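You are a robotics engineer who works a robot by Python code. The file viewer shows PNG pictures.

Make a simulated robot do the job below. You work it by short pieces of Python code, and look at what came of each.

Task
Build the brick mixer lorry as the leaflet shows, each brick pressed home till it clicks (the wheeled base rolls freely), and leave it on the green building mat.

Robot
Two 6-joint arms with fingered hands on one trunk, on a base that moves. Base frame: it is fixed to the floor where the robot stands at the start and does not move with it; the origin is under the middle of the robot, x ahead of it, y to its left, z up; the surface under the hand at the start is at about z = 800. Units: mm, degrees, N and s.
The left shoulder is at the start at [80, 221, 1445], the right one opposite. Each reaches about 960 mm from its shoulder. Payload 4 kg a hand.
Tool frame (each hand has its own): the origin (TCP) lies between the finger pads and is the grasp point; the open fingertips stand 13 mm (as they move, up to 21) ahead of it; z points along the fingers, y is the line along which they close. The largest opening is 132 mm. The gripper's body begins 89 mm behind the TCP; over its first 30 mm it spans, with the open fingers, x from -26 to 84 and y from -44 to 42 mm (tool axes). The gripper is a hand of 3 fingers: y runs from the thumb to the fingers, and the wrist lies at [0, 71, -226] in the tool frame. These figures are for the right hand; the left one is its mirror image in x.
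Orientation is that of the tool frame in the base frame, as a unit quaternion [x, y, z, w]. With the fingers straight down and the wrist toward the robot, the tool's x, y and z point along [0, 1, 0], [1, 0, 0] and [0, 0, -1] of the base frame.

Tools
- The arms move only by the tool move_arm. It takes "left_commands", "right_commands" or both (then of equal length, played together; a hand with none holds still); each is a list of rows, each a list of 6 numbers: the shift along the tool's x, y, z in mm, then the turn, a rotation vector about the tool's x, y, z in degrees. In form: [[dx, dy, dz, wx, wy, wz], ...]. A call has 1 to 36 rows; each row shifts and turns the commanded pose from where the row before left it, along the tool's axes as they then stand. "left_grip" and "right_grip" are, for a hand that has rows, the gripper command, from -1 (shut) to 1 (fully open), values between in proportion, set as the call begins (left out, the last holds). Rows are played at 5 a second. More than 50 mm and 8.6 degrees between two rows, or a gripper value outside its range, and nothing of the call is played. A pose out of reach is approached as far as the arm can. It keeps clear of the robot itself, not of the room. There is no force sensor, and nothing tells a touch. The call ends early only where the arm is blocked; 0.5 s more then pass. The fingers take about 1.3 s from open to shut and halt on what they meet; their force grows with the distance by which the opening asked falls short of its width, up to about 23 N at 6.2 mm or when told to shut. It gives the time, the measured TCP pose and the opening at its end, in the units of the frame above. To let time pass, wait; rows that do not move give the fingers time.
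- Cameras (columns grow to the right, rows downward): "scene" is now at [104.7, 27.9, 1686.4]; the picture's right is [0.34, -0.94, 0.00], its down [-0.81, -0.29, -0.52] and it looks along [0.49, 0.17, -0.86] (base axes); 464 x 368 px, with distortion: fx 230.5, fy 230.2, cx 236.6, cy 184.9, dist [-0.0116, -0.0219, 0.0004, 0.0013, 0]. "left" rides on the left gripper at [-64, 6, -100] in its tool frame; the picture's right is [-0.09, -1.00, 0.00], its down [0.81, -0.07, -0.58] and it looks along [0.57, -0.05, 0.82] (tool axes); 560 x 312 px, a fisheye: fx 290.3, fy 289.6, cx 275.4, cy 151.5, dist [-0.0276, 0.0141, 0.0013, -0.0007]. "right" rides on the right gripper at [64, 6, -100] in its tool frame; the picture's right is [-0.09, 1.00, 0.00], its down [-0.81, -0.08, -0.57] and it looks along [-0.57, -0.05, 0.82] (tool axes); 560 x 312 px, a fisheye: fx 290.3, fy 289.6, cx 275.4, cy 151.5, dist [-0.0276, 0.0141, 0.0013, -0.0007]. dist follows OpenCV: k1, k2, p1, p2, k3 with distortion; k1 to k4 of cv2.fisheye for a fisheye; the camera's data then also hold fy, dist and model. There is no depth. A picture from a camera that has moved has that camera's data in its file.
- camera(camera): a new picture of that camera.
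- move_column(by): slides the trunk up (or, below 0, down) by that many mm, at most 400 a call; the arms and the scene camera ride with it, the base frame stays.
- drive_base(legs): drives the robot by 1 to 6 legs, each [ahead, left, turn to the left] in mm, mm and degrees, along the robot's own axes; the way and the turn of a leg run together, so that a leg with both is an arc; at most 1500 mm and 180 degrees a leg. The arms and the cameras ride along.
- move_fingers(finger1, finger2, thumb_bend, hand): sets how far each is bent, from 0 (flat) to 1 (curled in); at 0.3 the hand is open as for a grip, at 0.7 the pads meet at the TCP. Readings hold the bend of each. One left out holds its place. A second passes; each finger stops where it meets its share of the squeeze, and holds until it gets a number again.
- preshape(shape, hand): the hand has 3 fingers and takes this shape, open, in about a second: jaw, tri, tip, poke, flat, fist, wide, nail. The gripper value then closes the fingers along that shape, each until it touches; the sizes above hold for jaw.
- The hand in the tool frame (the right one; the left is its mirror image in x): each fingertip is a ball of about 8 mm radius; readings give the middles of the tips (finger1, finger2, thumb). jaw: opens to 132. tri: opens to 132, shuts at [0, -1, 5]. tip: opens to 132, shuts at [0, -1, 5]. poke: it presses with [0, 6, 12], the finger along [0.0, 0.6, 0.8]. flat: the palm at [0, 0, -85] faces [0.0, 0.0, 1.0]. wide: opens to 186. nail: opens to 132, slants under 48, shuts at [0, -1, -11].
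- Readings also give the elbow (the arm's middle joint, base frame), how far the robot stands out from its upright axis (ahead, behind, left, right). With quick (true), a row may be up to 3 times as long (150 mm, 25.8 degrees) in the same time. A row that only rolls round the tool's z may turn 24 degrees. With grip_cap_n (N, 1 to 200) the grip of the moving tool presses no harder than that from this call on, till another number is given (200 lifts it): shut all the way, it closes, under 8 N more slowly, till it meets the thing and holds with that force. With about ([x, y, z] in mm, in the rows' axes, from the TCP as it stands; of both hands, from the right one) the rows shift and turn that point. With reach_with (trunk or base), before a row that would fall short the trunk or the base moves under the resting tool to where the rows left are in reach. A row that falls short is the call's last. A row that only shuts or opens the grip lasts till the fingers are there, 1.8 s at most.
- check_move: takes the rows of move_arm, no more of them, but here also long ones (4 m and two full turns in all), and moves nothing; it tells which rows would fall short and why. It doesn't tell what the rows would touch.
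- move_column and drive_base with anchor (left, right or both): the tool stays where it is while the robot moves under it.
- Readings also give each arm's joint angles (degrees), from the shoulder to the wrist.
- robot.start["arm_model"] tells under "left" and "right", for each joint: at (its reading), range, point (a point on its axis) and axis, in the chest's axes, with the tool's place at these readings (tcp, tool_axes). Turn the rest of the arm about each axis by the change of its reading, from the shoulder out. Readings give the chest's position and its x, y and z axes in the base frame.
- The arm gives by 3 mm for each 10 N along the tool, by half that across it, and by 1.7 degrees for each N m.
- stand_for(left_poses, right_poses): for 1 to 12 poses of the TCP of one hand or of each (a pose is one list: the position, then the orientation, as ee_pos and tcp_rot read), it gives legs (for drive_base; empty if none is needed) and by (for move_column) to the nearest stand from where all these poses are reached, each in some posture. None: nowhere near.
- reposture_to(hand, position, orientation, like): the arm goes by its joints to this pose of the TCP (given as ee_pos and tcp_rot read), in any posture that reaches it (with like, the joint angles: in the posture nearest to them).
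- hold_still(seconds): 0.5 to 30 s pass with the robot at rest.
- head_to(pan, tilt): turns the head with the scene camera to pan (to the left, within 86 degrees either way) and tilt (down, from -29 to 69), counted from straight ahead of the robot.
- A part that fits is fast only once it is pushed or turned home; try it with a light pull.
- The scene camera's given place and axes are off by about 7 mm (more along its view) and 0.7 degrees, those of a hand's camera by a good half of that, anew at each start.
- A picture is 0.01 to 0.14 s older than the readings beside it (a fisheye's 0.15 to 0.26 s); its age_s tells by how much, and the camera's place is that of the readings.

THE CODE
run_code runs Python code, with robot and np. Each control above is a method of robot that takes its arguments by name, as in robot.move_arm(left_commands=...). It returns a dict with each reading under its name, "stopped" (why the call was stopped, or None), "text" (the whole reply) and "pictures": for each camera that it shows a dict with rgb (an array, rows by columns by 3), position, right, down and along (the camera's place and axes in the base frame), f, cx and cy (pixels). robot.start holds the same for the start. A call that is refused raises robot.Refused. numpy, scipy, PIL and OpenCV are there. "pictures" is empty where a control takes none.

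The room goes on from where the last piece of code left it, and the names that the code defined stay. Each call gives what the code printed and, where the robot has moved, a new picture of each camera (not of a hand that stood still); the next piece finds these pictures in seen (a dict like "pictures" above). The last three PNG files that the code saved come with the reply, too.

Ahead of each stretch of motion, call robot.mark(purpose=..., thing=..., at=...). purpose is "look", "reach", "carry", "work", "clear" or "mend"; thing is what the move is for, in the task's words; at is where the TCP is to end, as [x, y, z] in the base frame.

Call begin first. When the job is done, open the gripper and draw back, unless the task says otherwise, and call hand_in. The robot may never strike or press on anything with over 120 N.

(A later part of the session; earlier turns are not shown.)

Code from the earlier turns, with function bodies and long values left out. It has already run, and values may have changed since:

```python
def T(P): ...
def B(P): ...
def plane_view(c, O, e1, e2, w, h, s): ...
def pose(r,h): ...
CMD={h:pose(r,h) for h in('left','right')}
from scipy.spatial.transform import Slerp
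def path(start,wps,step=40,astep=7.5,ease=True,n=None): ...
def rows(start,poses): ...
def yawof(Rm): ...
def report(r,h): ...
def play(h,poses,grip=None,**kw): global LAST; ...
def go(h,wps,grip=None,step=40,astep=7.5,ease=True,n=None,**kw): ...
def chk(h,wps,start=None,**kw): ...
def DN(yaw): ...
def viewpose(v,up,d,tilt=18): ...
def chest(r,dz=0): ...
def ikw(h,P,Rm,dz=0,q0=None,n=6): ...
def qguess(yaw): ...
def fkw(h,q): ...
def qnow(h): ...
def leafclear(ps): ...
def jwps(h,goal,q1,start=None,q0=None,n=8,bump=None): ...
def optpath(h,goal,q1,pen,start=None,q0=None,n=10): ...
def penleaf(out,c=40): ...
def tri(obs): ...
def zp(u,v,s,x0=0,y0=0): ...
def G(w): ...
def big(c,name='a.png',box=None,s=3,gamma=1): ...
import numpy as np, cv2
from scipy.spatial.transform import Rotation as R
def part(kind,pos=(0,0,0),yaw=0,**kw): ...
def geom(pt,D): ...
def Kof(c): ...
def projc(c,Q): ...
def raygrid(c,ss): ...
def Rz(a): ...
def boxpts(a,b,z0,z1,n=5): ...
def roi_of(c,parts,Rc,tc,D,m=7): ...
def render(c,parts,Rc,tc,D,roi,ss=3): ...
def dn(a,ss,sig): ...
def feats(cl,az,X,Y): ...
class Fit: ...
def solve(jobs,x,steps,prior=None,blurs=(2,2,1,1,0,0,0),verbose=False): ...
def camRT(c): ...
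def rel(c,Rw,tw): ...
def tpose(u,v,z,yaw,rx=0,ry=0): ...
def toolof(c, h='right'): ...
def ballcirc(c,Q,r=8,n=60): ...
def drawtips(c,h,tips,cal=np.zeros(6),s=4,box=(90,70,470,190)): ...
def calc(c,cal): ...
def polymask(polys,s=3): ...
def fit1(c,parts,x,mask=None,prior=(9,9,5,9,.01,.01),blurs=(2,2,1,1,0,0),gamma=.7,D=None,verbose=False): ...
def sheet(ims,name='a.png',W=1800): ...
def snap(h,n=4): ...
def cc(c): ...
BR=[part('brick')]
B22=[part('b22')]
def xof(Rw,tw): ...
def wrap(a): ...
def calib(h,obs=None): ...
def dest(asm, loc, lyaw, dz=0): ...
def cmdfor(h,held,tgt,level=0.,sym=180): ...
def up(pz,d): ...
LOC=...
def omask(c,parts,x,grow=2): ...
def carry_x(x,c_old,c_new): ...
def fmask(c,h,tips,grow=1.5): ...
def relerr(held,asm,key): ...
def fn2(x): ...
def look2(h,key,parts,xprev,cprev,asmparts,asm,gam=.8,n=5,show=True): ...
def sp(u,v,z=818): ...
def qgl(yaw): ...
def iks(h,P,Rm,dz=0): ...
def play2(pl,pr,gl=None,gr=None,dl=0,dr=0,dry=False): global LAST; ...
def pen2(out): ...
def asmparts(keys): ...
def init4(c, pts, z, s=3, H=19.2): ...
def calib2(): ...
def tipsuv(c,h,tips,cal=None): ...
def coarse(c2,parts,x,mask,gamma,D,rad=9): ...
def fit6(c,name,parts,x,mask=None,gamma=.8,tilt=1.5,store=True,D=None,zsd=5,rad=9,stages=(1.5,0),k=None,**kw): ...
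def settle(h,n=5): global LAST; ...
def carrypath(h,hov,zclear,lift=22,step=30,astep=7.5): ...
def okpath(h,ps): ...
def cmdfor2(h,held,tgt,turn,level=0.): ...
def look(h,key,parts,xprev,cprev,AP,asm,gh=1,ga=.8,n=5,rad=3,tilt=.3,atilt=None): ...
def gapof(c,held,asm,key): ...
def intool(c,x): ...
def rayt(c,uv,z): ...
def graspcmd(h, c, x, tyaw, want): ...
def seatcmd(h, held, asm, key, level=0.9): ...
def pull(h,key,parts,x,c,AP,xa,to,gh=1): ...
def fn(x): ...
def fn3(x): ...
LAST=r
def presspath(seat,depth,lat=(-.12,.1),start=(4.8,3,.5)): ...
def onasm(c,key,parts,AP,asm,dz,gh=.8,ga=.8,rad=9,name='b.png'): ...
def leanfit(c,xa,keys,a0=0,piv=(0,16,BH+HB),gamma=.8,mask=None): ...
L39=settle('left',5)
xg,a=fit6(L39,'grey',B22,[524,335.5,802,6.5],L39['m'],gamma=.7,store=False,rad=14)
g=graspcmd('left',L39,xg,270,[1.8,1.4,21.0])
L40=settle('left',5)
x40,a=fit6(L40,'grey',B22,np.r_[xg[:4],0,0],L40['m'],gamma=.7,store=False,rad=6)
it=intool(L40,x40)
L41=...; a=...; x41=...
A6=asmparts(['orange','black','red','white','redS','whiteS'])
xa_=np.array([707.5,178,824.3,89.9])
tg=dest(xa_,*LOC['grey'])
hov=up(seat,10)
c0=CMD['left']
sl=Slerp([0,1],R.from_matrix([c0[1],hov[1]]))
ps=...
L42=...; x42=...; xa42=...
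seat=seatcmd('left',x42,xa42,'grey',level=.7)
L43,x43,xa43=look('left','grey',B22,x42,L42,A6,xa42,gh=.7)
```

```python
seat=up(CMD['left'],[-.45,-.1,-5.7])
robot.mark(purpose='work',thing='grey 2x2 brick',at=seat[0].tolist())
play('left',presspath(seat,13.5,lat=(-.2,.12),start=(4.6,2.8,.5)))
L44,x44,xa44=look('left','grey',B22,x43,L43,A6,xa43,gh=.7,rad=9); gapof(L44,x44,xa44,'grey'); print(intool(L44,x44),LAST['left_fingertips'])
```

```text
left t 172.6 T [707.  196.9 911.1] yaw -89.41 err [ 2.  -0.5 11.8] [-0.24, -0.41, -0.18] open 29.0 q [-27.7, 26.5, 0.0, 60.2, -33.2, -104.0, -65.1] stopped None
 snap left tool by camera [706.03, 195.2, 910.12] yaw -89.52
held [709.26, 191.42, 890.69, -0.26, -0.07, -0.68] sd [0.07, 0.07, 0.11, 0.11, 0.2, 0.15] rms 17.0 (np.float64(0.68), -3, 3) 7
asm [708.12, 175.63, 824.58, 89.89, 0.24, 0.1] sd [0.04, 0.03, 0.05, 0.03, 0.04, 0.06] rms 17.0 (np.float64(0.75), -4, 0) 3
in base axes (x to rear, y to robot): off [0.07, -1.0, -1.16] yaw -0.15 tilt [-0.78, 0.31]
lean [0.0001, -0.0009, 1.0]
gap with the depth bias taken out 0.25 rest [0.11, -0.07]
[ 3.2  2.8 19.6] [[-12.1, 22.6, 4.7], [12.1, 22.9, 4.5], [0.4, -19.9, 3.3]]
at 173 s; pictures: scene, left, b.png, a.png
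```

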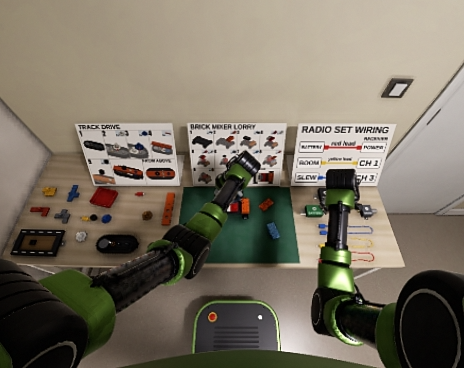

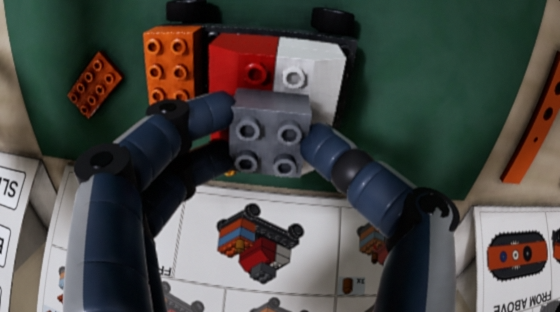

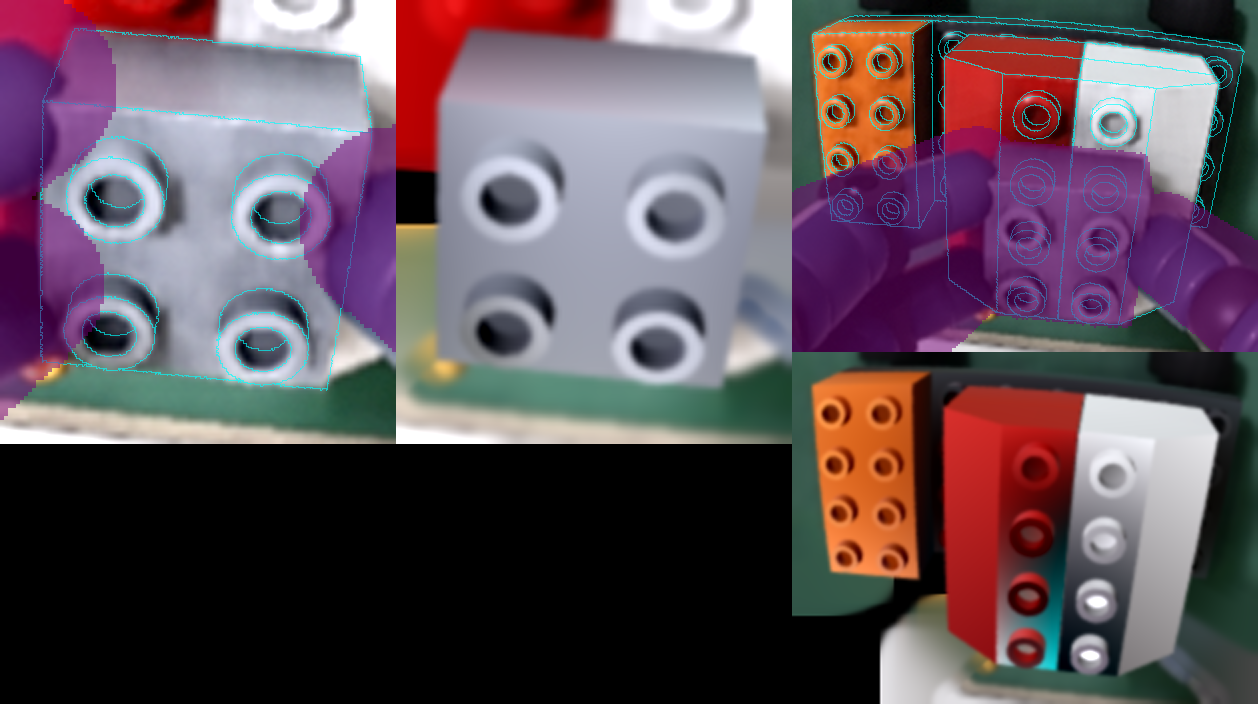

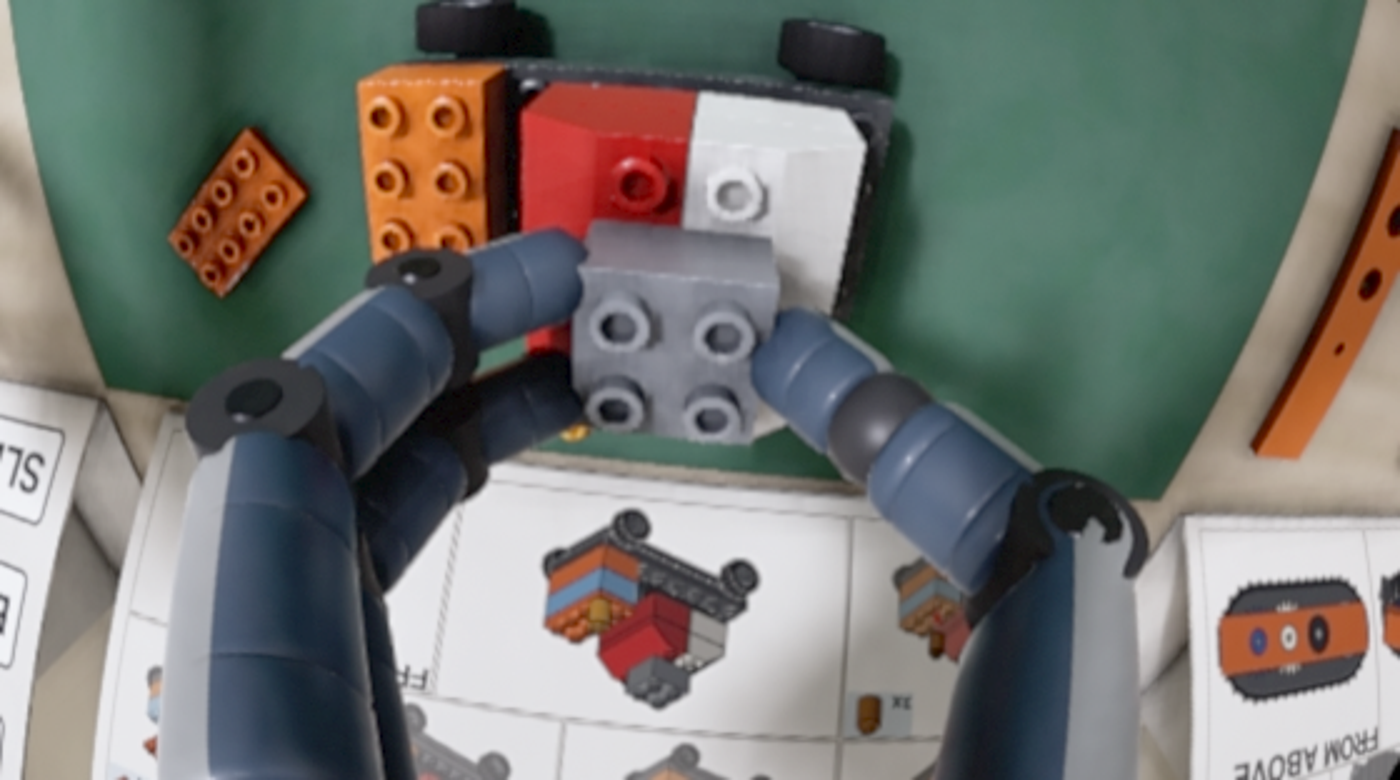

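```python
L45,x45,xa45=pull('left','grey',B22,x44,L44,A6,xa44,up(seat,[0,0,2.5]),gh=.7); print(intool(L45,x45),LAST['chest axes'][2]); big(L45,gamma=.6,s=2.5)
```

```text
left t 174.3 T [709.  196.7 916.3] yaw -89.40 err [1.3 1.  1. ] [-0.09, 0.03, -0.19] open 29.0 q [-27.7, 26.1, 0.0, 62.0, -33.4, -105.4, -66.1] stopped None
 snap left tool by camera [705.6, 197.39, 915.27] yaw -89.53
held [708.95, 194.29, 894.23, -0.0, 1.45, -1.05] sd [0.08, 0.08, 0.14, 0.11, 0.22, 0.16] rms 18.4 (np.float64(0.63), 0, -2) 13
asm [707.99, 178.67, 827.87, 89.67, 0.76, -0.09] sd [0.04, 0.03, 0.05, 0.03, 0.04, 0.06] rms 18.1 (np.float64(0.72), 5, 0) 4
in base axes (x to rear, y to robot): off [0.51, -0.97, -1.05] yaw 0.32 tilt [-0.95, -0.69]
gap with the depth bias taken out 0.35 rest [0.54, -0.08]
[ 3.5  2.1 21.1] [0.0027, -0.0003, 1.0]
at 175 s; pictures: scene, left, b.png, a.png
```

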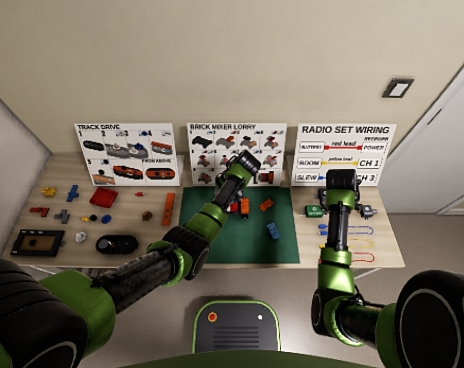

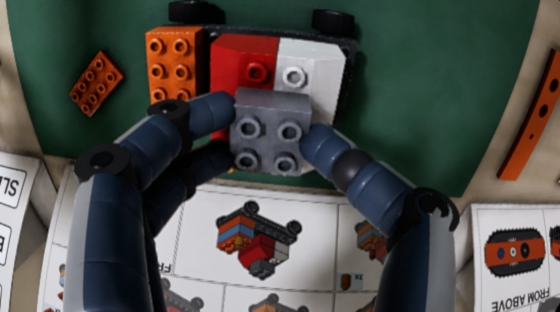

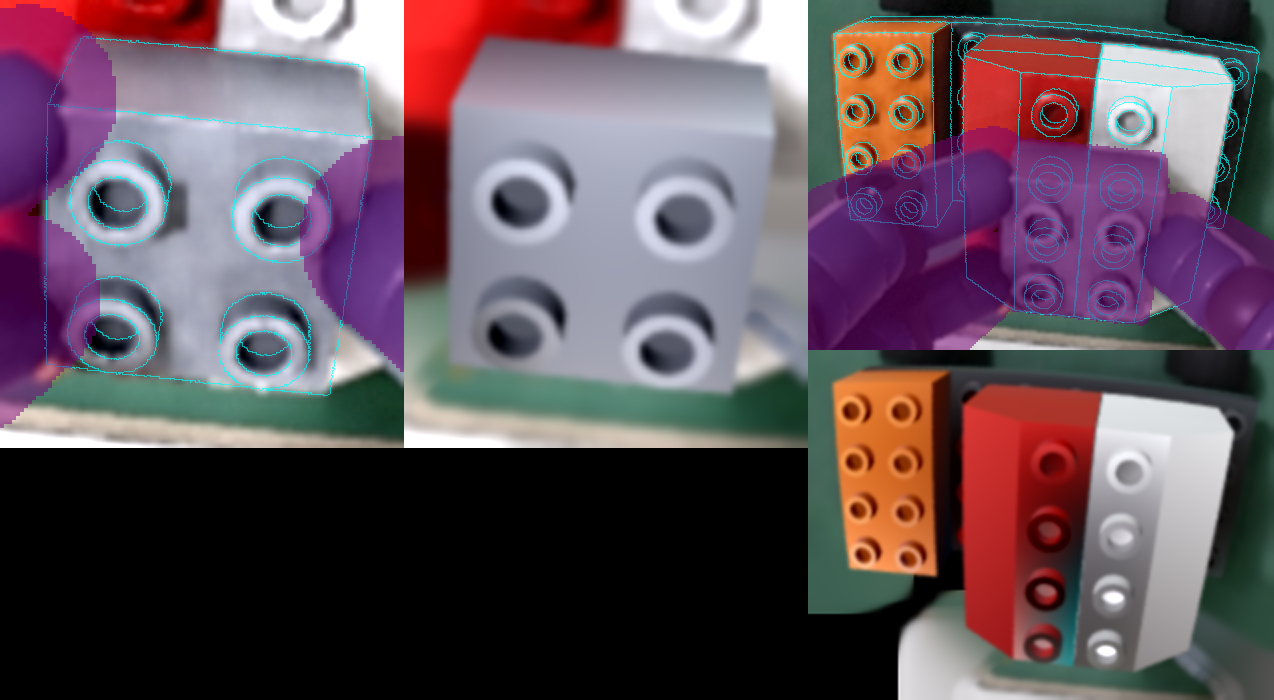

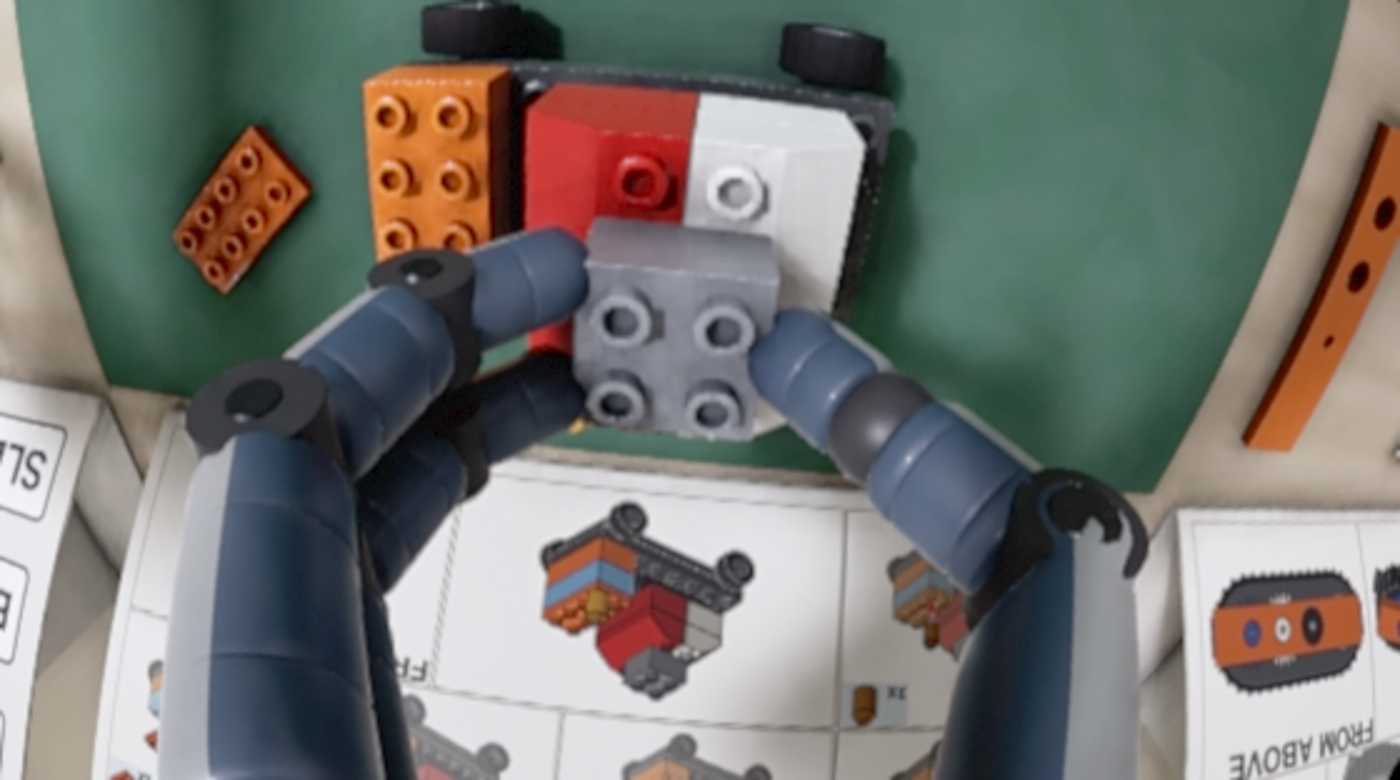

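```python
hv=(B([606,13,868]),DN(199))
s0=up(seat,[0,0,-1.0])
ps=path(s0,[up(seat,[-2,0,22]),(B([680,140,942]),DN(250)),(B([622,45,905]),DN(210)),hv],step=35)
if okpath('left',ps):
    robot.mark(purpose='clear',thing='grey 2x2 brick',at=up(seat,22)[0].tolist())
    play('left',[s0])
    play('left',[CMD['left']],grip=G(78))
    robot.mark(purpose='reach',thing='blue 2x4 brick',at=B([606,13,824]).tolist())
    play('left',ps)
    L46=settle('left',5)
    xb,a=fit6(L46,'blue',BR,[606,13,802,19.2],L46['m'],gamma=.7,store=False,rad=14); print(intool(L46,xb))
    sheet([a],'b.png'); big(L46,'a.png',s=2.5,gamma=.7)
```

```text
12 rows; bad [] J6 min -108.0 J7 max 100.0
left t 175.6 T [707.4 194.5 912.4] yaw -89.40 err [-0.3 -1.3  0.6] [-0.09, 0.03, -0.19] open 29.0 q [-27.7, 26.3, 0.0, 61.1, -33.3, -104.8, -65.7] stopped None
left t 177.1 T [707.2 194.7 912.3] yaw -89.40 err [-0.5 -1.   0.5] [-0.09, 0.03, -0.19] open 77.4 q [-27.7, 26.2, 0.0, 61.1, -33.3, -104.8, -65.7] stopped None
left t 180.0 T [604.8  14.5 867.6] yaw -160.77 err [-1.2  1.5 -0.4] [0.15, 0.17, 0.23] open 78.2 q [-52.2, 20.5, 0.0, 61.9, -39.7, -72.3, -99.6] stopped None
 snap left tool by camera [605.03, 16.28, 867.75] yaw -160.83
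blue [603.61, 10.59, 802.46, 19.02, 0.27, -0.16] sd [0.07, 0.08, 0.13, 0.1, 0.17, 0.19] rms 17.9 (np.float64(0.75), -6, 3) 4
[ 4.9  2.8 65.3]
at 181 s; pictures: scene, left, b.png, a.png
```

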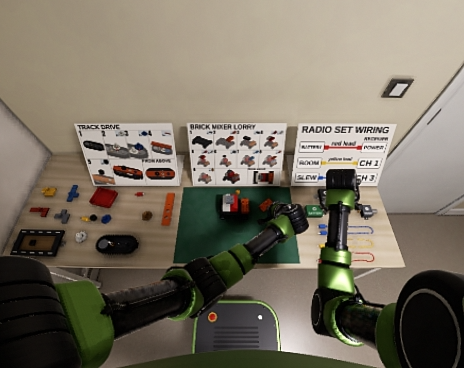

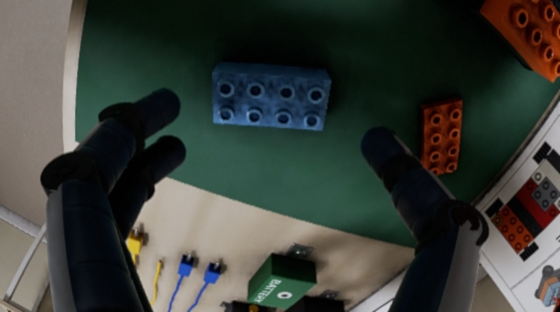

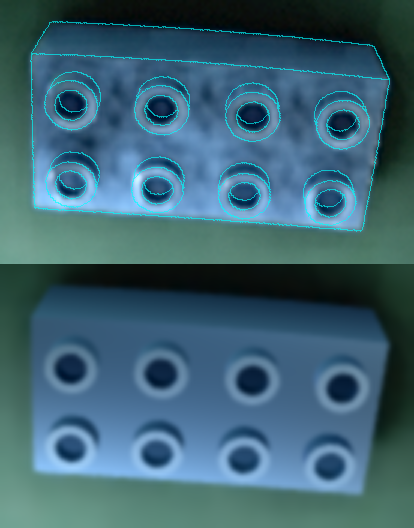

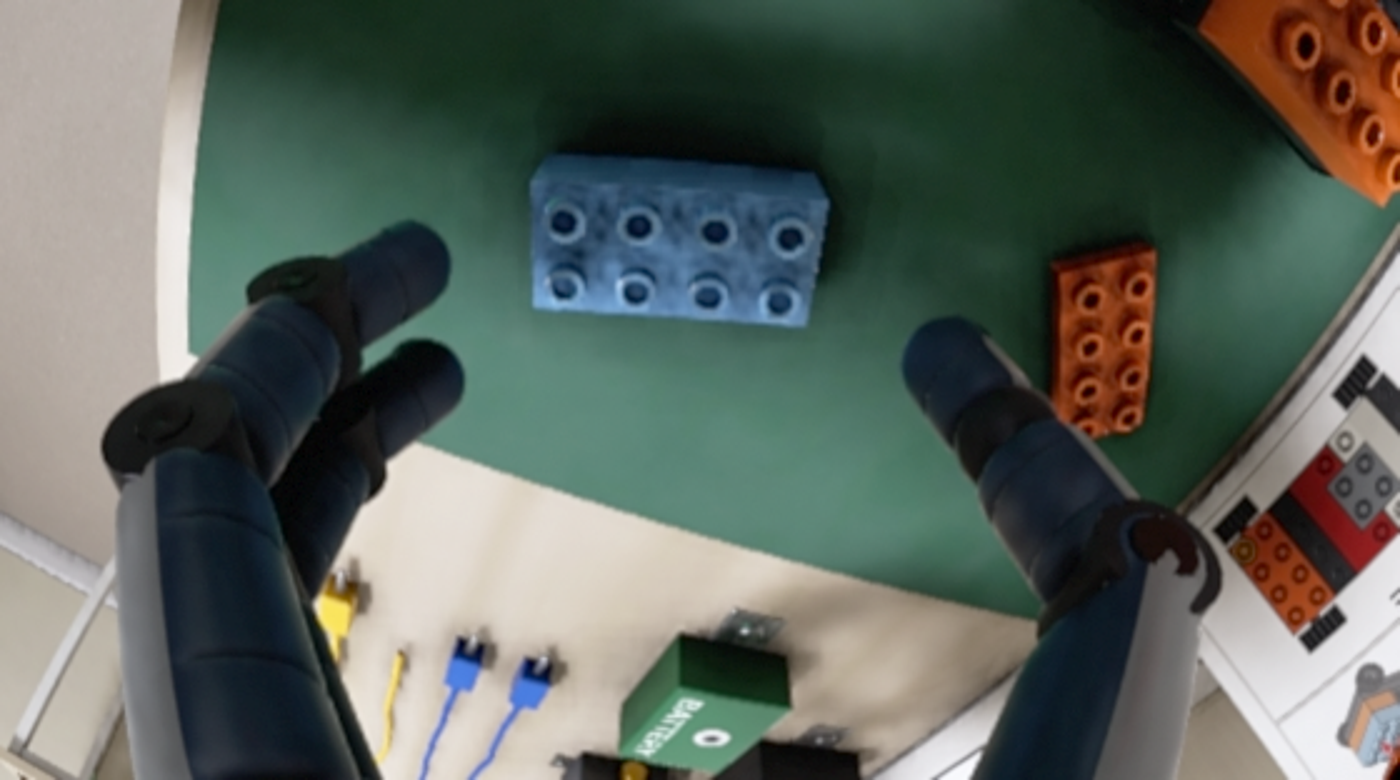

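```python
g=graspcmd('left',L46,xb,180,[1.8,1.4,20.5]); print(T(g[0]),yawof(g[1]))
go('left',[up(g,12),g],step=22)
L47=settle('left',5)
x47,a=fit6(L47,'blue',BR,np.r_[xb[:4],0,0],L47['m'],gamma=.7,store=False,rad=6); it=intool(L47,x47); print(it)
if abs(it[0]-1.8)<1.5 and abs(it[1]-1.4)<2 and abs(it[2]-21)<1.3:
    play('left',[CMD['left']],grip=-1)
    L48=settle('left',5)
    x48,a=fit6(L48,'blue',BR,x47,L48['m'],gamma=.7,store=False,rad=6); print(intool(L48,x48),LAST['left_fingertips'])
    big(L48,'a.png',s=2.5,gamma=.7)
sheet([a],'b.png')
```

```text
[605.3   9.5 823.2] -161.1575820388249
left t 181.7 T [603.9  10.7 824. ] yaw -161.28 err [-1.4  1.2  0.8] [-0.17, 0.15, -0.12] open 78.2 q [-52.6, 24.2, 0.0, 48.3, -42.1, -64.8, -92.7] stopped None
 snap left tool by camera [603.4, 12.88, 823.11] yaw -161.31
blue [603.17, 11.15, 802.54, 18.96, 0.23, 0.06] sd [0.04, 0.05, 0.06, 0.07, 0.12, 0.12] rms 17.1 (np.float64(0.73), -1, -1) 4
[ 1.6  0.7 20.6]
left t 183.7 T [604.2  10.7 823.8] yaw -161.28 err [-1.1  1.2  0.6] [-0.17, 0.15, -0.12] open 58.3 q [-52.5, 24.2, 0.0, 48.3, -42.1, -64.7, -92.7] stopped None
 snap left tool by camera [603.3, 12.91, 823.0] yaw -161.32
blue [601.91, 10.49, 803.49, 19.04, 0.75, -0.53] sd [0.05, 0.05, 0.07, 0.08, 0.11, 0.12] rms 16.4 (np.float64(0.7), -4, 2) 6
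[ 1.9  2.  19.5] [[-12.2, 38.3, 4.8], [12.5, 36.9, 4.9], [-0.2, -36.4, 3.2]]
at 184 s; pictures: scene, left, a.png, b.png
```

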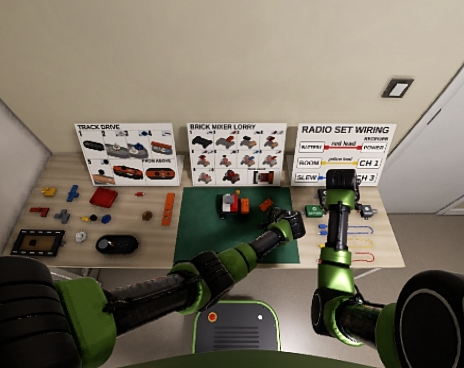

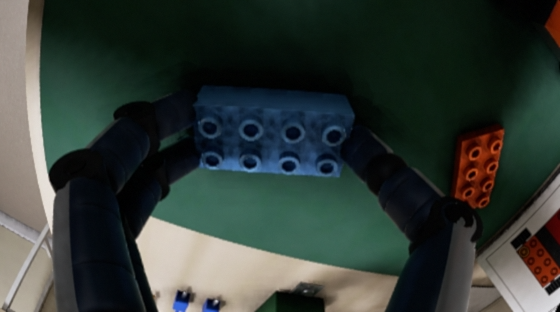

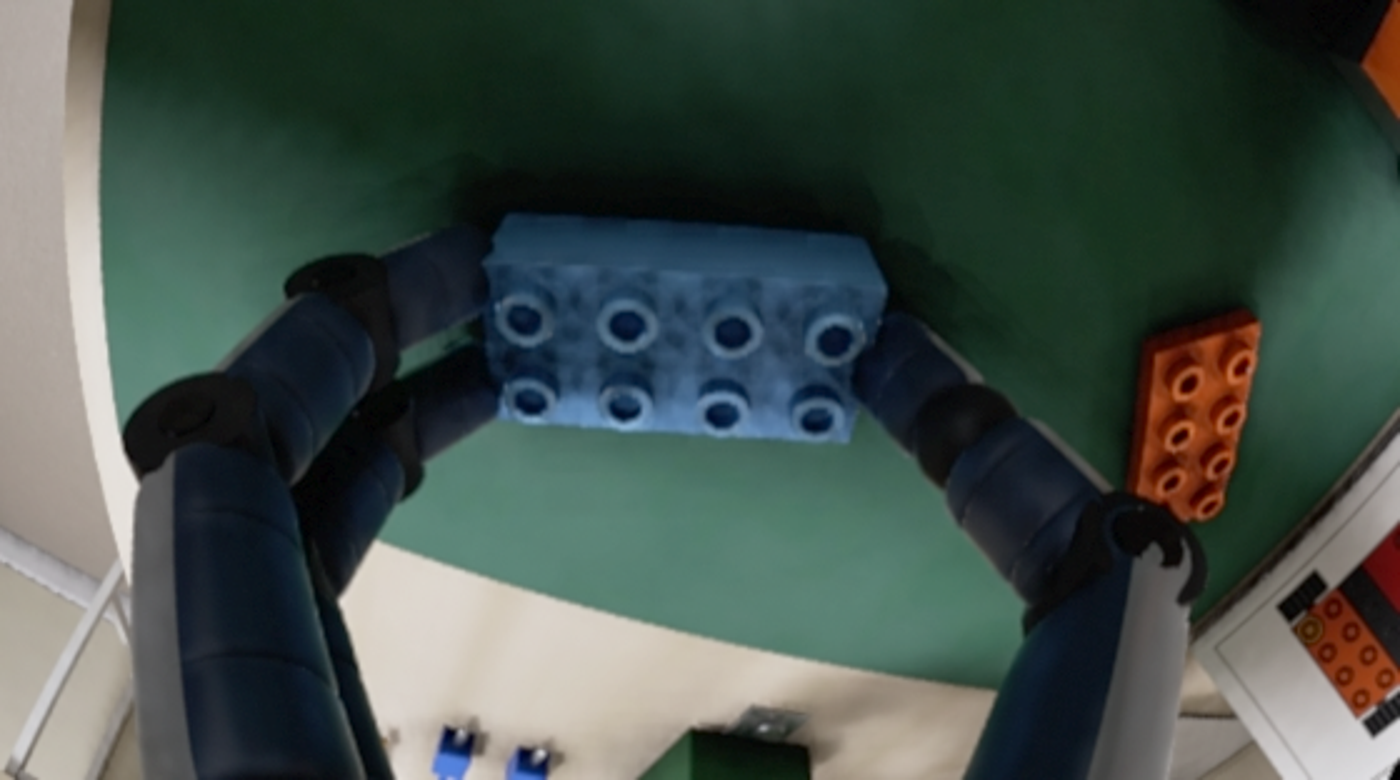

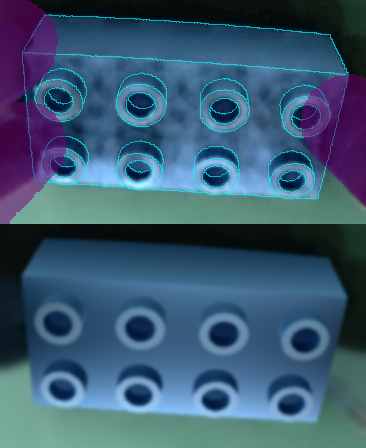

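```python
A7=asmparts(['orange','black','red','white','redS','whiteS','grey'])
xa_=np.array([707.3,177,824.3,89.8])
tg=dest(xa_,*LOC['blue']); print(tg)
seat=cmdfor2('left',x48,tg,-19,level=.6); hov=up(seat,10); print(T(hov[0]),yawof(hov[1]))
c0=CMD['left']; sl=Slerp([0,1],R.from_matrix([c0[1],hov[1]]))
ps=path(c0,[up(c0,18),(B([635,42,878]),sl(.4).as_matrix()),(B([682,95,897]),sl(.9).as_matrix()),(hov[0]+B([-3,-6,7]),hov[1]),hov],step=32)
if okpath('left',ps):
    robot.mark(purpose='carry',thing='blue 2x4 brick',at=seat[0].tolist())
    play('left',ps)
    L49,x49,xa49=look('left','blue',BR,x48,L48,A7,np.r_[xa_,0,0],gh=.7)
    print(intool(L49,x49)); gapof(L49,x49,xa49,'blue')
```

```text
[707.1 129.  853.1 179.8]
[710.2 127.  882.8] -180.40289588378334
7 rows; bad [] J6 min -67.0 J7 max 140.0
left t 186.1 T [710.9 126.7 882.6] yaw -180.28 err [ 0.8 -0.3 -0.2] [0.17, -0.27, 0.12] open 58.0 q [-32.4, 16.8, 0.0, 69.9, -24.8, -54.0, -139.0] stopped None
 snap left tool by camera [710.5, 128.14, 883.54] yaw -180.22
held [708.64, 126.12, 864.07, 0.48, 0.12, -1.51] sd [0.04, 0.07, 0.08, 0.08, 0.1, 0.12] rms 24.9 (np.float64(0.74), 0, 0) 4
asm [706.98, 177.19, 826.02, 89.8, -0.06, -0.11] sd [0.02, 0.02, 0.07, 0.05, 0.02, 0.02] rms 18.7 (np.float64(0.57), -2, 0) 4
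in base axes (x to rear, y to robot): off [-3.1, -1.91, 9.2] yaw 0.68 tilt [-1.39, -0.18]
lean [0.0024, -0.0004, 1.0]
[ 2.   1.8 19.5]
gap with the depth bias taken out 13.77 rest [-0.1, -1.75]
at 187 s; pictures: scene, left, b.png, a.png
```

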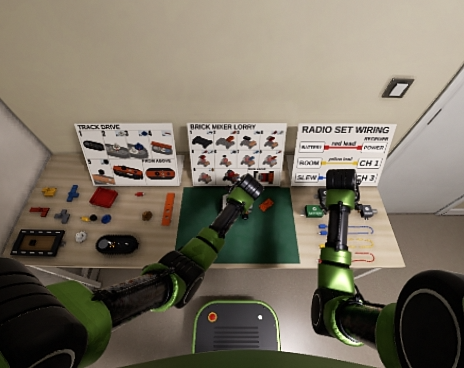

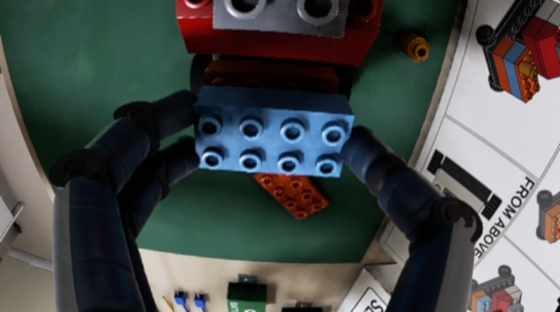

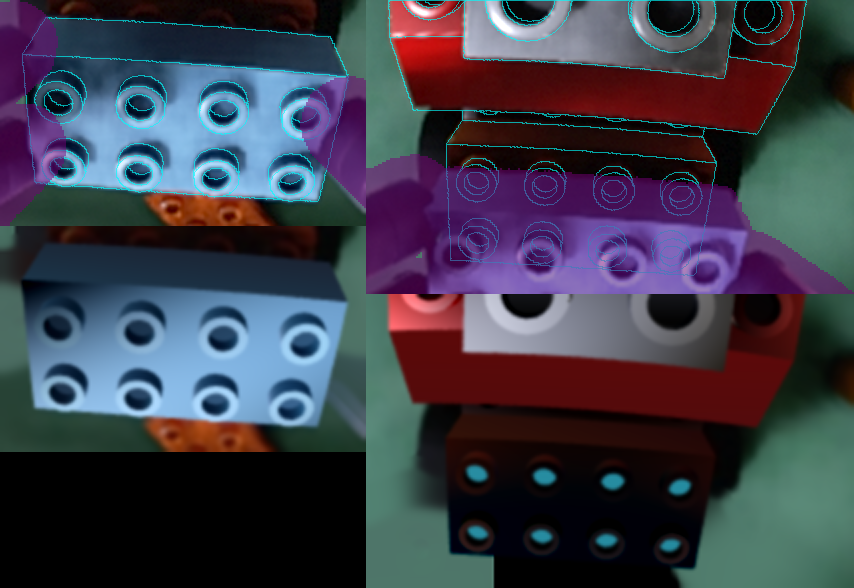

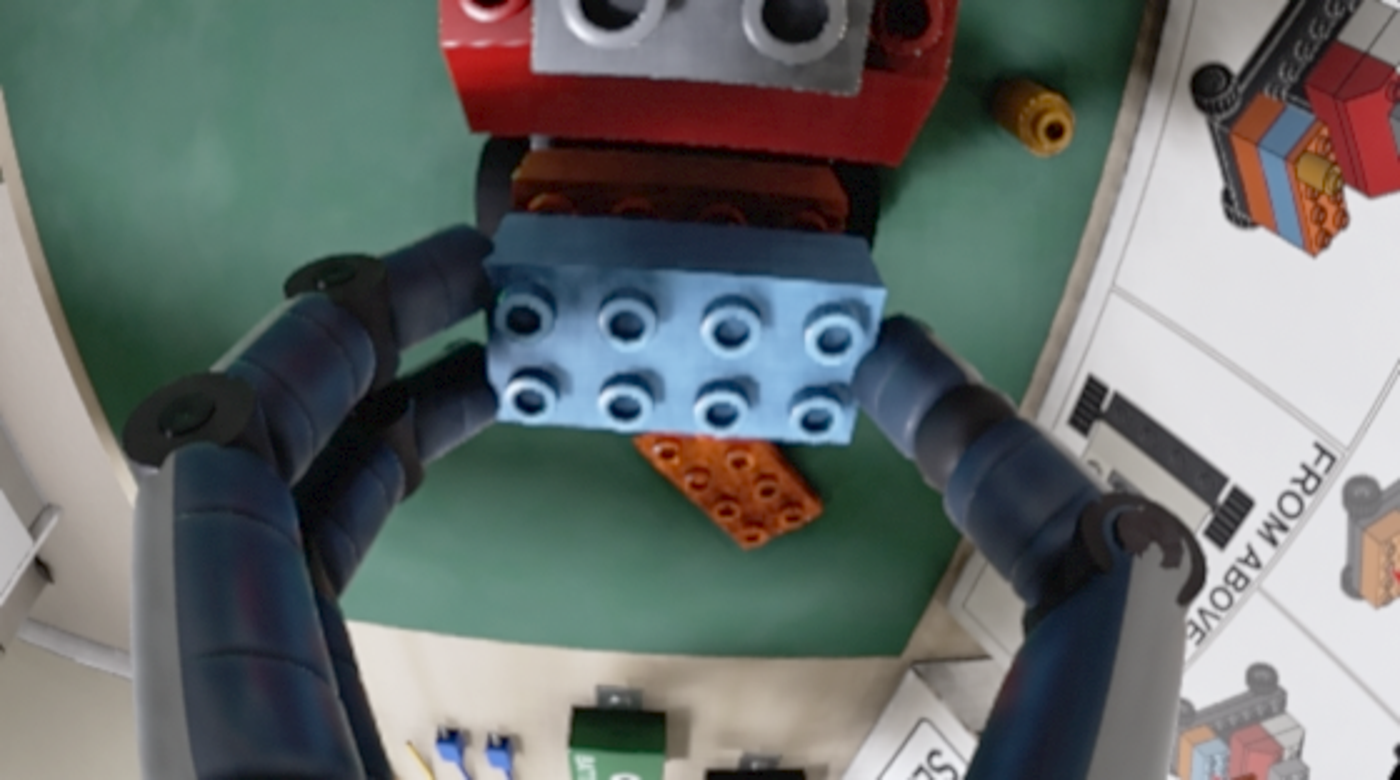

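```python
seat=seatcmd('left',x49,xa49,'blue',level=.7)
go('left',[up(seat,[0,-.4,5.3])],step=5,ease=False)
L50,x50,xa50=look('left','blue',BR,x49,L49,A7,xa49,gh=.7,ga=.6); gapof(L50,x50,xa50,'blue'); print(intool(L50,x50))
big(L50,'c.png',box=(170,30,400,190),s=6,gamma=.5)
```

```text
left t 187.5 T [710.  129.2 879.8] yaw -181.35 err [ 1.3 -0.5  0.9] [-0.01, -0.01, -0.26] open 58.0 q [-31.8, 16.7, 0.0, 69.5, -22.7, -53.6, -141.0] stopped None
 snap left tool by camera [709.4, 130.18, 878.57] yaw -181.25
held [707.15, 128.12, 859.2, -0.44, -0.23, -0.42] sd [0.04, 0.07, 0.08, 0.08, 0.1, 0.12] rms 25.0 (np.float64(0.74), 0, 0) 5
asm [708.15, 176.83, 825.41, 89.79, -0.02, -0.29] sd [0.02, 0.02, 0.05, 0.05, 0.02, 0.02] rms 20.9 (np.float64(0.61), 4, 1) 4
in base axes (x to rear, y to robot): off [-0.72, 0.65, 4.97] yaw -0.23 tilt [-0.13, 0.21]
lean [0.0023, -0.0004, 1.0]
gap with the depth bias taken out 6.00 rest [-0.04, 0.65]
[ 1.9  1.7 19.4]
at 188 s; pictures: scene, left, b.png, a.png, c.png
```

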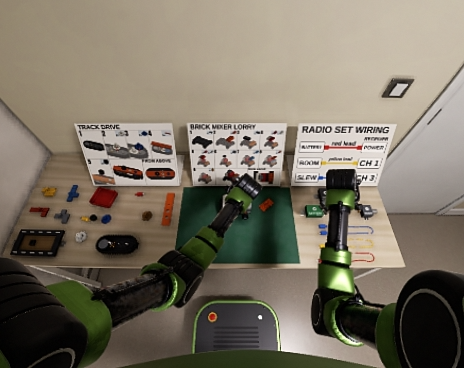

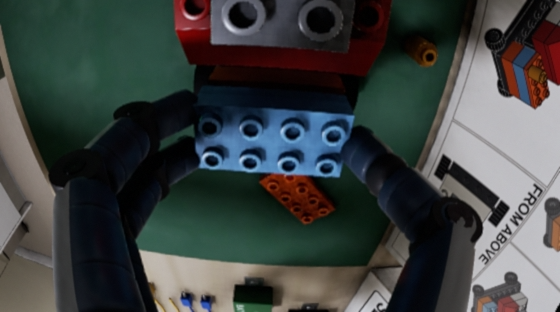

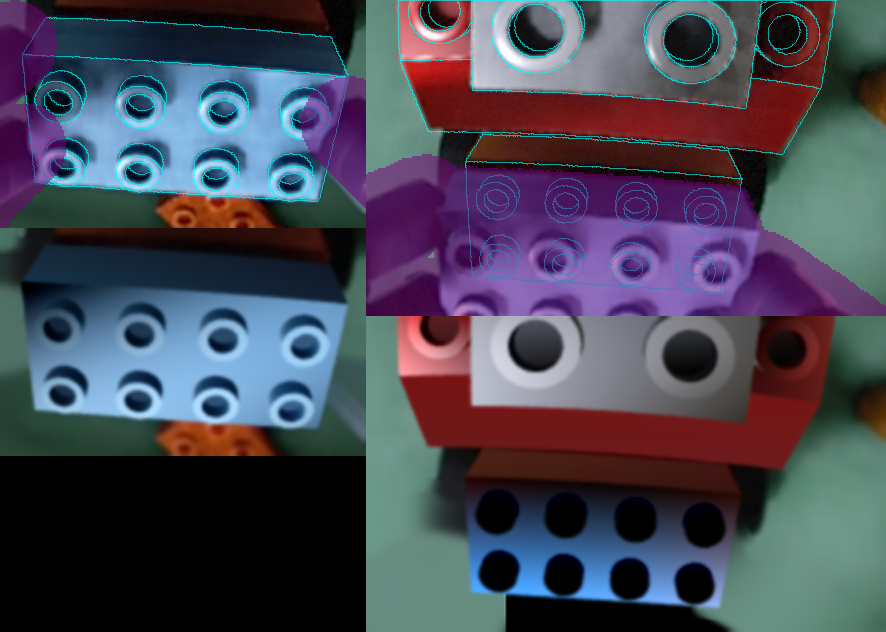

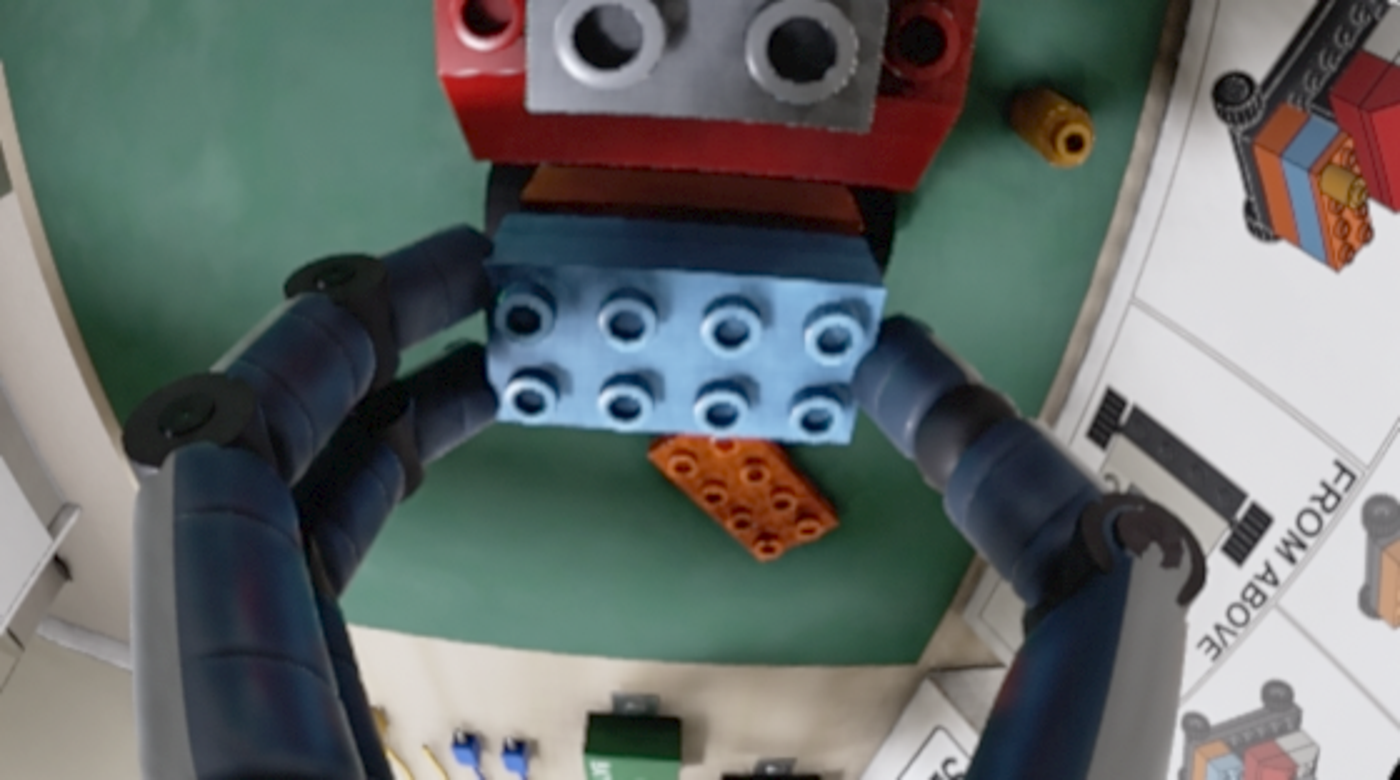

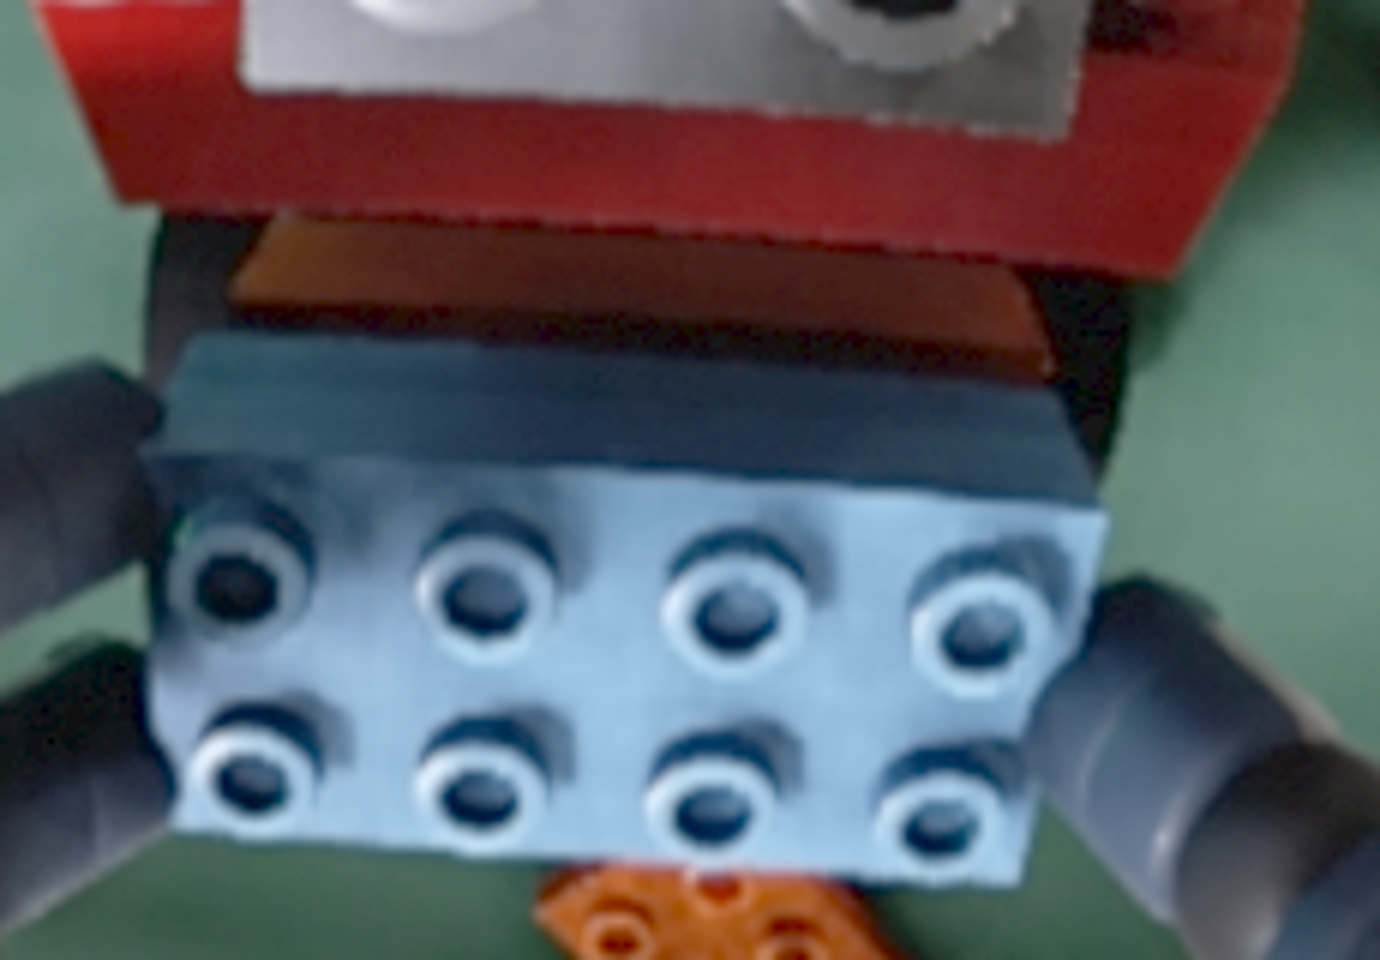

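```python
go('left',[up(CMD['left'],[.7,.2,-1.2])],step=5,ease=False)
L51,x51,xa51=look('left','blue',BR,x50,L50,A7,xa50,gh=.7,ga=.6); gapof(L51,x51,xa51,'blue'); print(intool(L51,x51))
```

```text
left t 188.4 T [710.3 129.2 879.7] yaw -181.35 err [ 1.  -0.7  2. ] [-0.01, -0.01, -0.26] open 58.0 q [-31.8, 16.8, 0.0, 69.4, -22.8, -53.6, -141.0] stopped None
 snap left tool by camera [709.38, 131.0, 878.24] yaw -181.31
held [707.1, 129.01, 858.95, -0.62, -0.26, -0.4] sd [0.04, 0.06, 0.07, 0.08, 0.1, 0.12] rms 25.8 (np.float64(0.73), 0, 0) 4
asm [708.3, 177.6, 825.82, 89.69, 0.04, -0.44] sd [0.02, 0.02, 0.05, 0.05, 0.02, 0.02] rms 21.7 (np.float64(0.61), 0, -2) 4
in base axes (x to rear, y to robot): off [-0.57, 0.68, 4.38] yaw -0.31 tilt [0.04, 0.3]
lean [0.0023, -0.0004, 1.0]
gap with the depth bias taken out 5.18 rest [-0.03, 0.68]
[ 1.8  1.8 19.4]
at 189 s; pictures: scene, b.png, a.png
```

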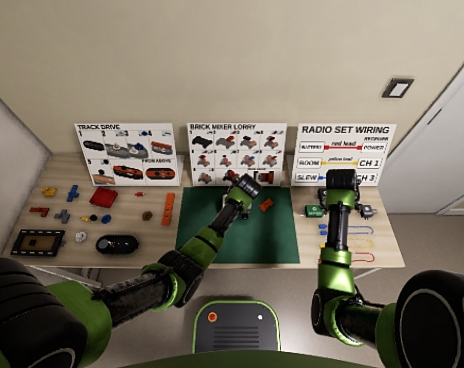

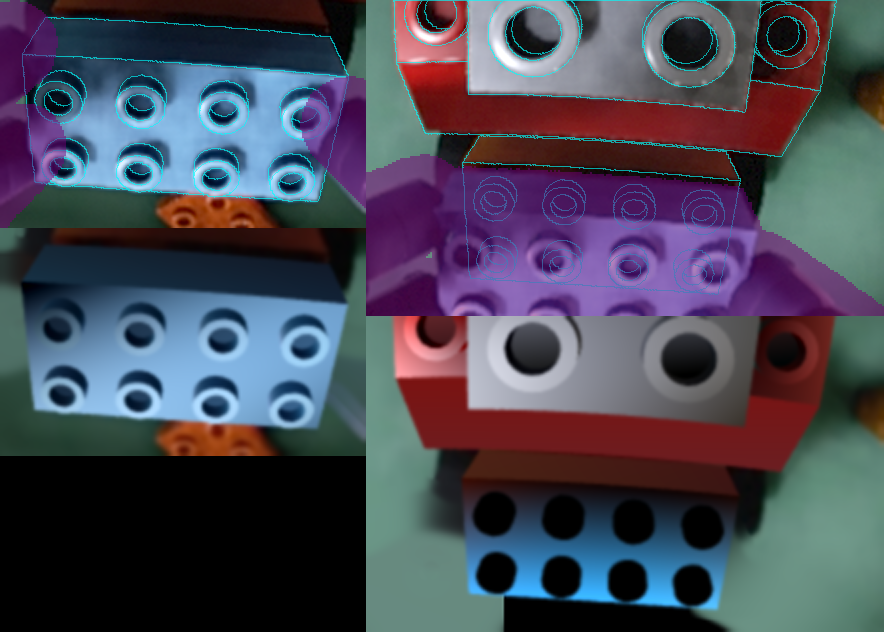

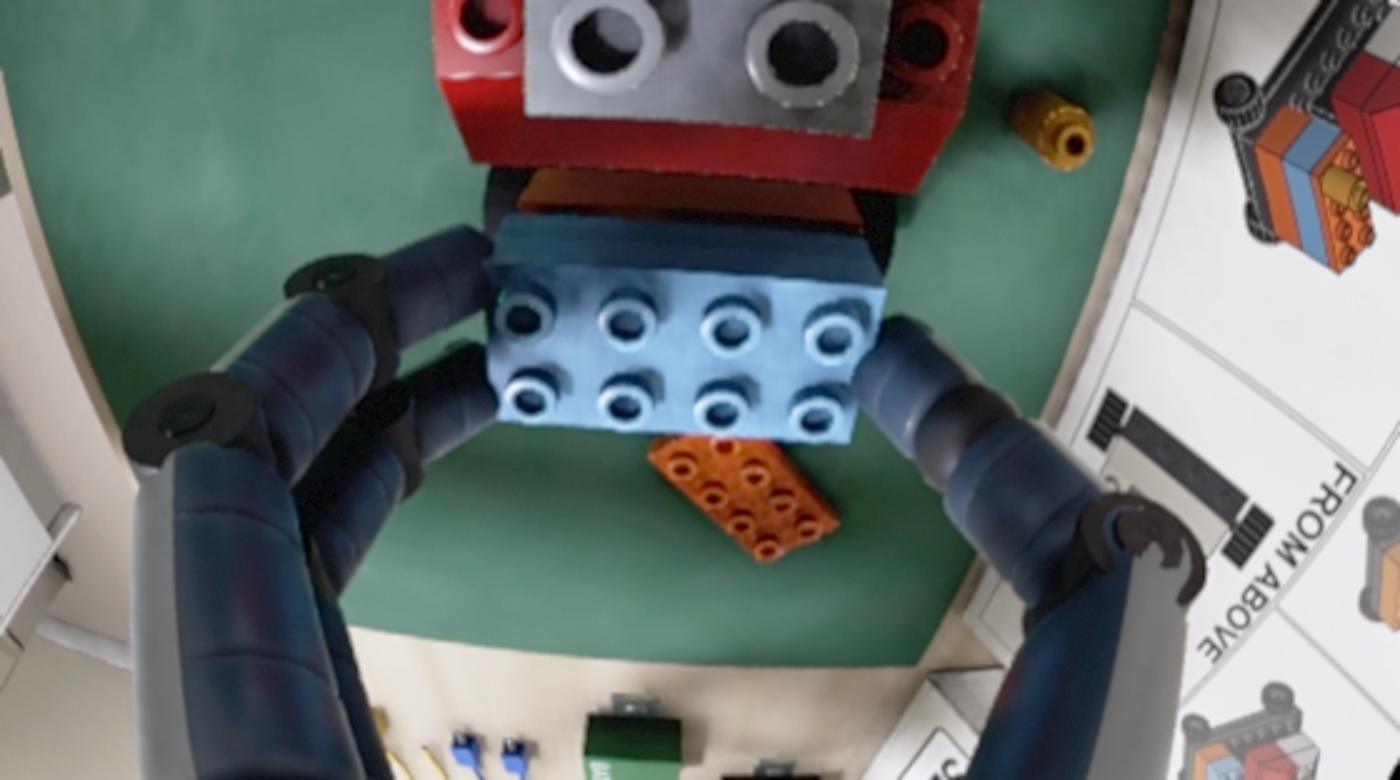

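```python
ims=[]
for c,x,xa__ in ((L50,x50,xa50),(L51,x51,xa51)):
    m=c['m']|omask(c,BR,x,1)|omask(c,A7[3:],xa__,1)
    Ra,ta=tpose(*xa__); x0=xof(Ra@Rz(90),ta+Ra@np.array(LOC['orange'][0]))
    xo,a=fit6(c,'orange',BR,x0,m,gamma=.5,store=False,rad=0,tilt=.01,zsd=.3); ims.append(a)
    print('start',np.round(x0,2),' held-orange',np.round(x[:3]-xo[:3]-[0,0,19.2],2),(x[3]-xo[3]+90)%180-90)
sheet(ims,'b.png')
```

```text
orange [708.04, 130.37, 834.8, 176.32, -0.02, -0.29] sd [0.14, 0.13, 0.26, 0.24, 0.01, 0.01] rms 13.3 None 10
start [707.9 128.8 835.  179.8  -0.   -0.3]  held-orange [-0.9 -2.2  5.2] 3.237390812681582
orange [707.85, 131.31, 835.19, 176.0, 0.04, -0.44] sd [0.16, 0.14, 0.27, 0.27, 0.01, 0.01] rms 13.8 None 10
start [708.  129.6 835.4 179.7   0.   -0.4]  held-orange [-0.7 -2.3  4.6] 3.3820100699823
at 189 s; pictures: b.png
```

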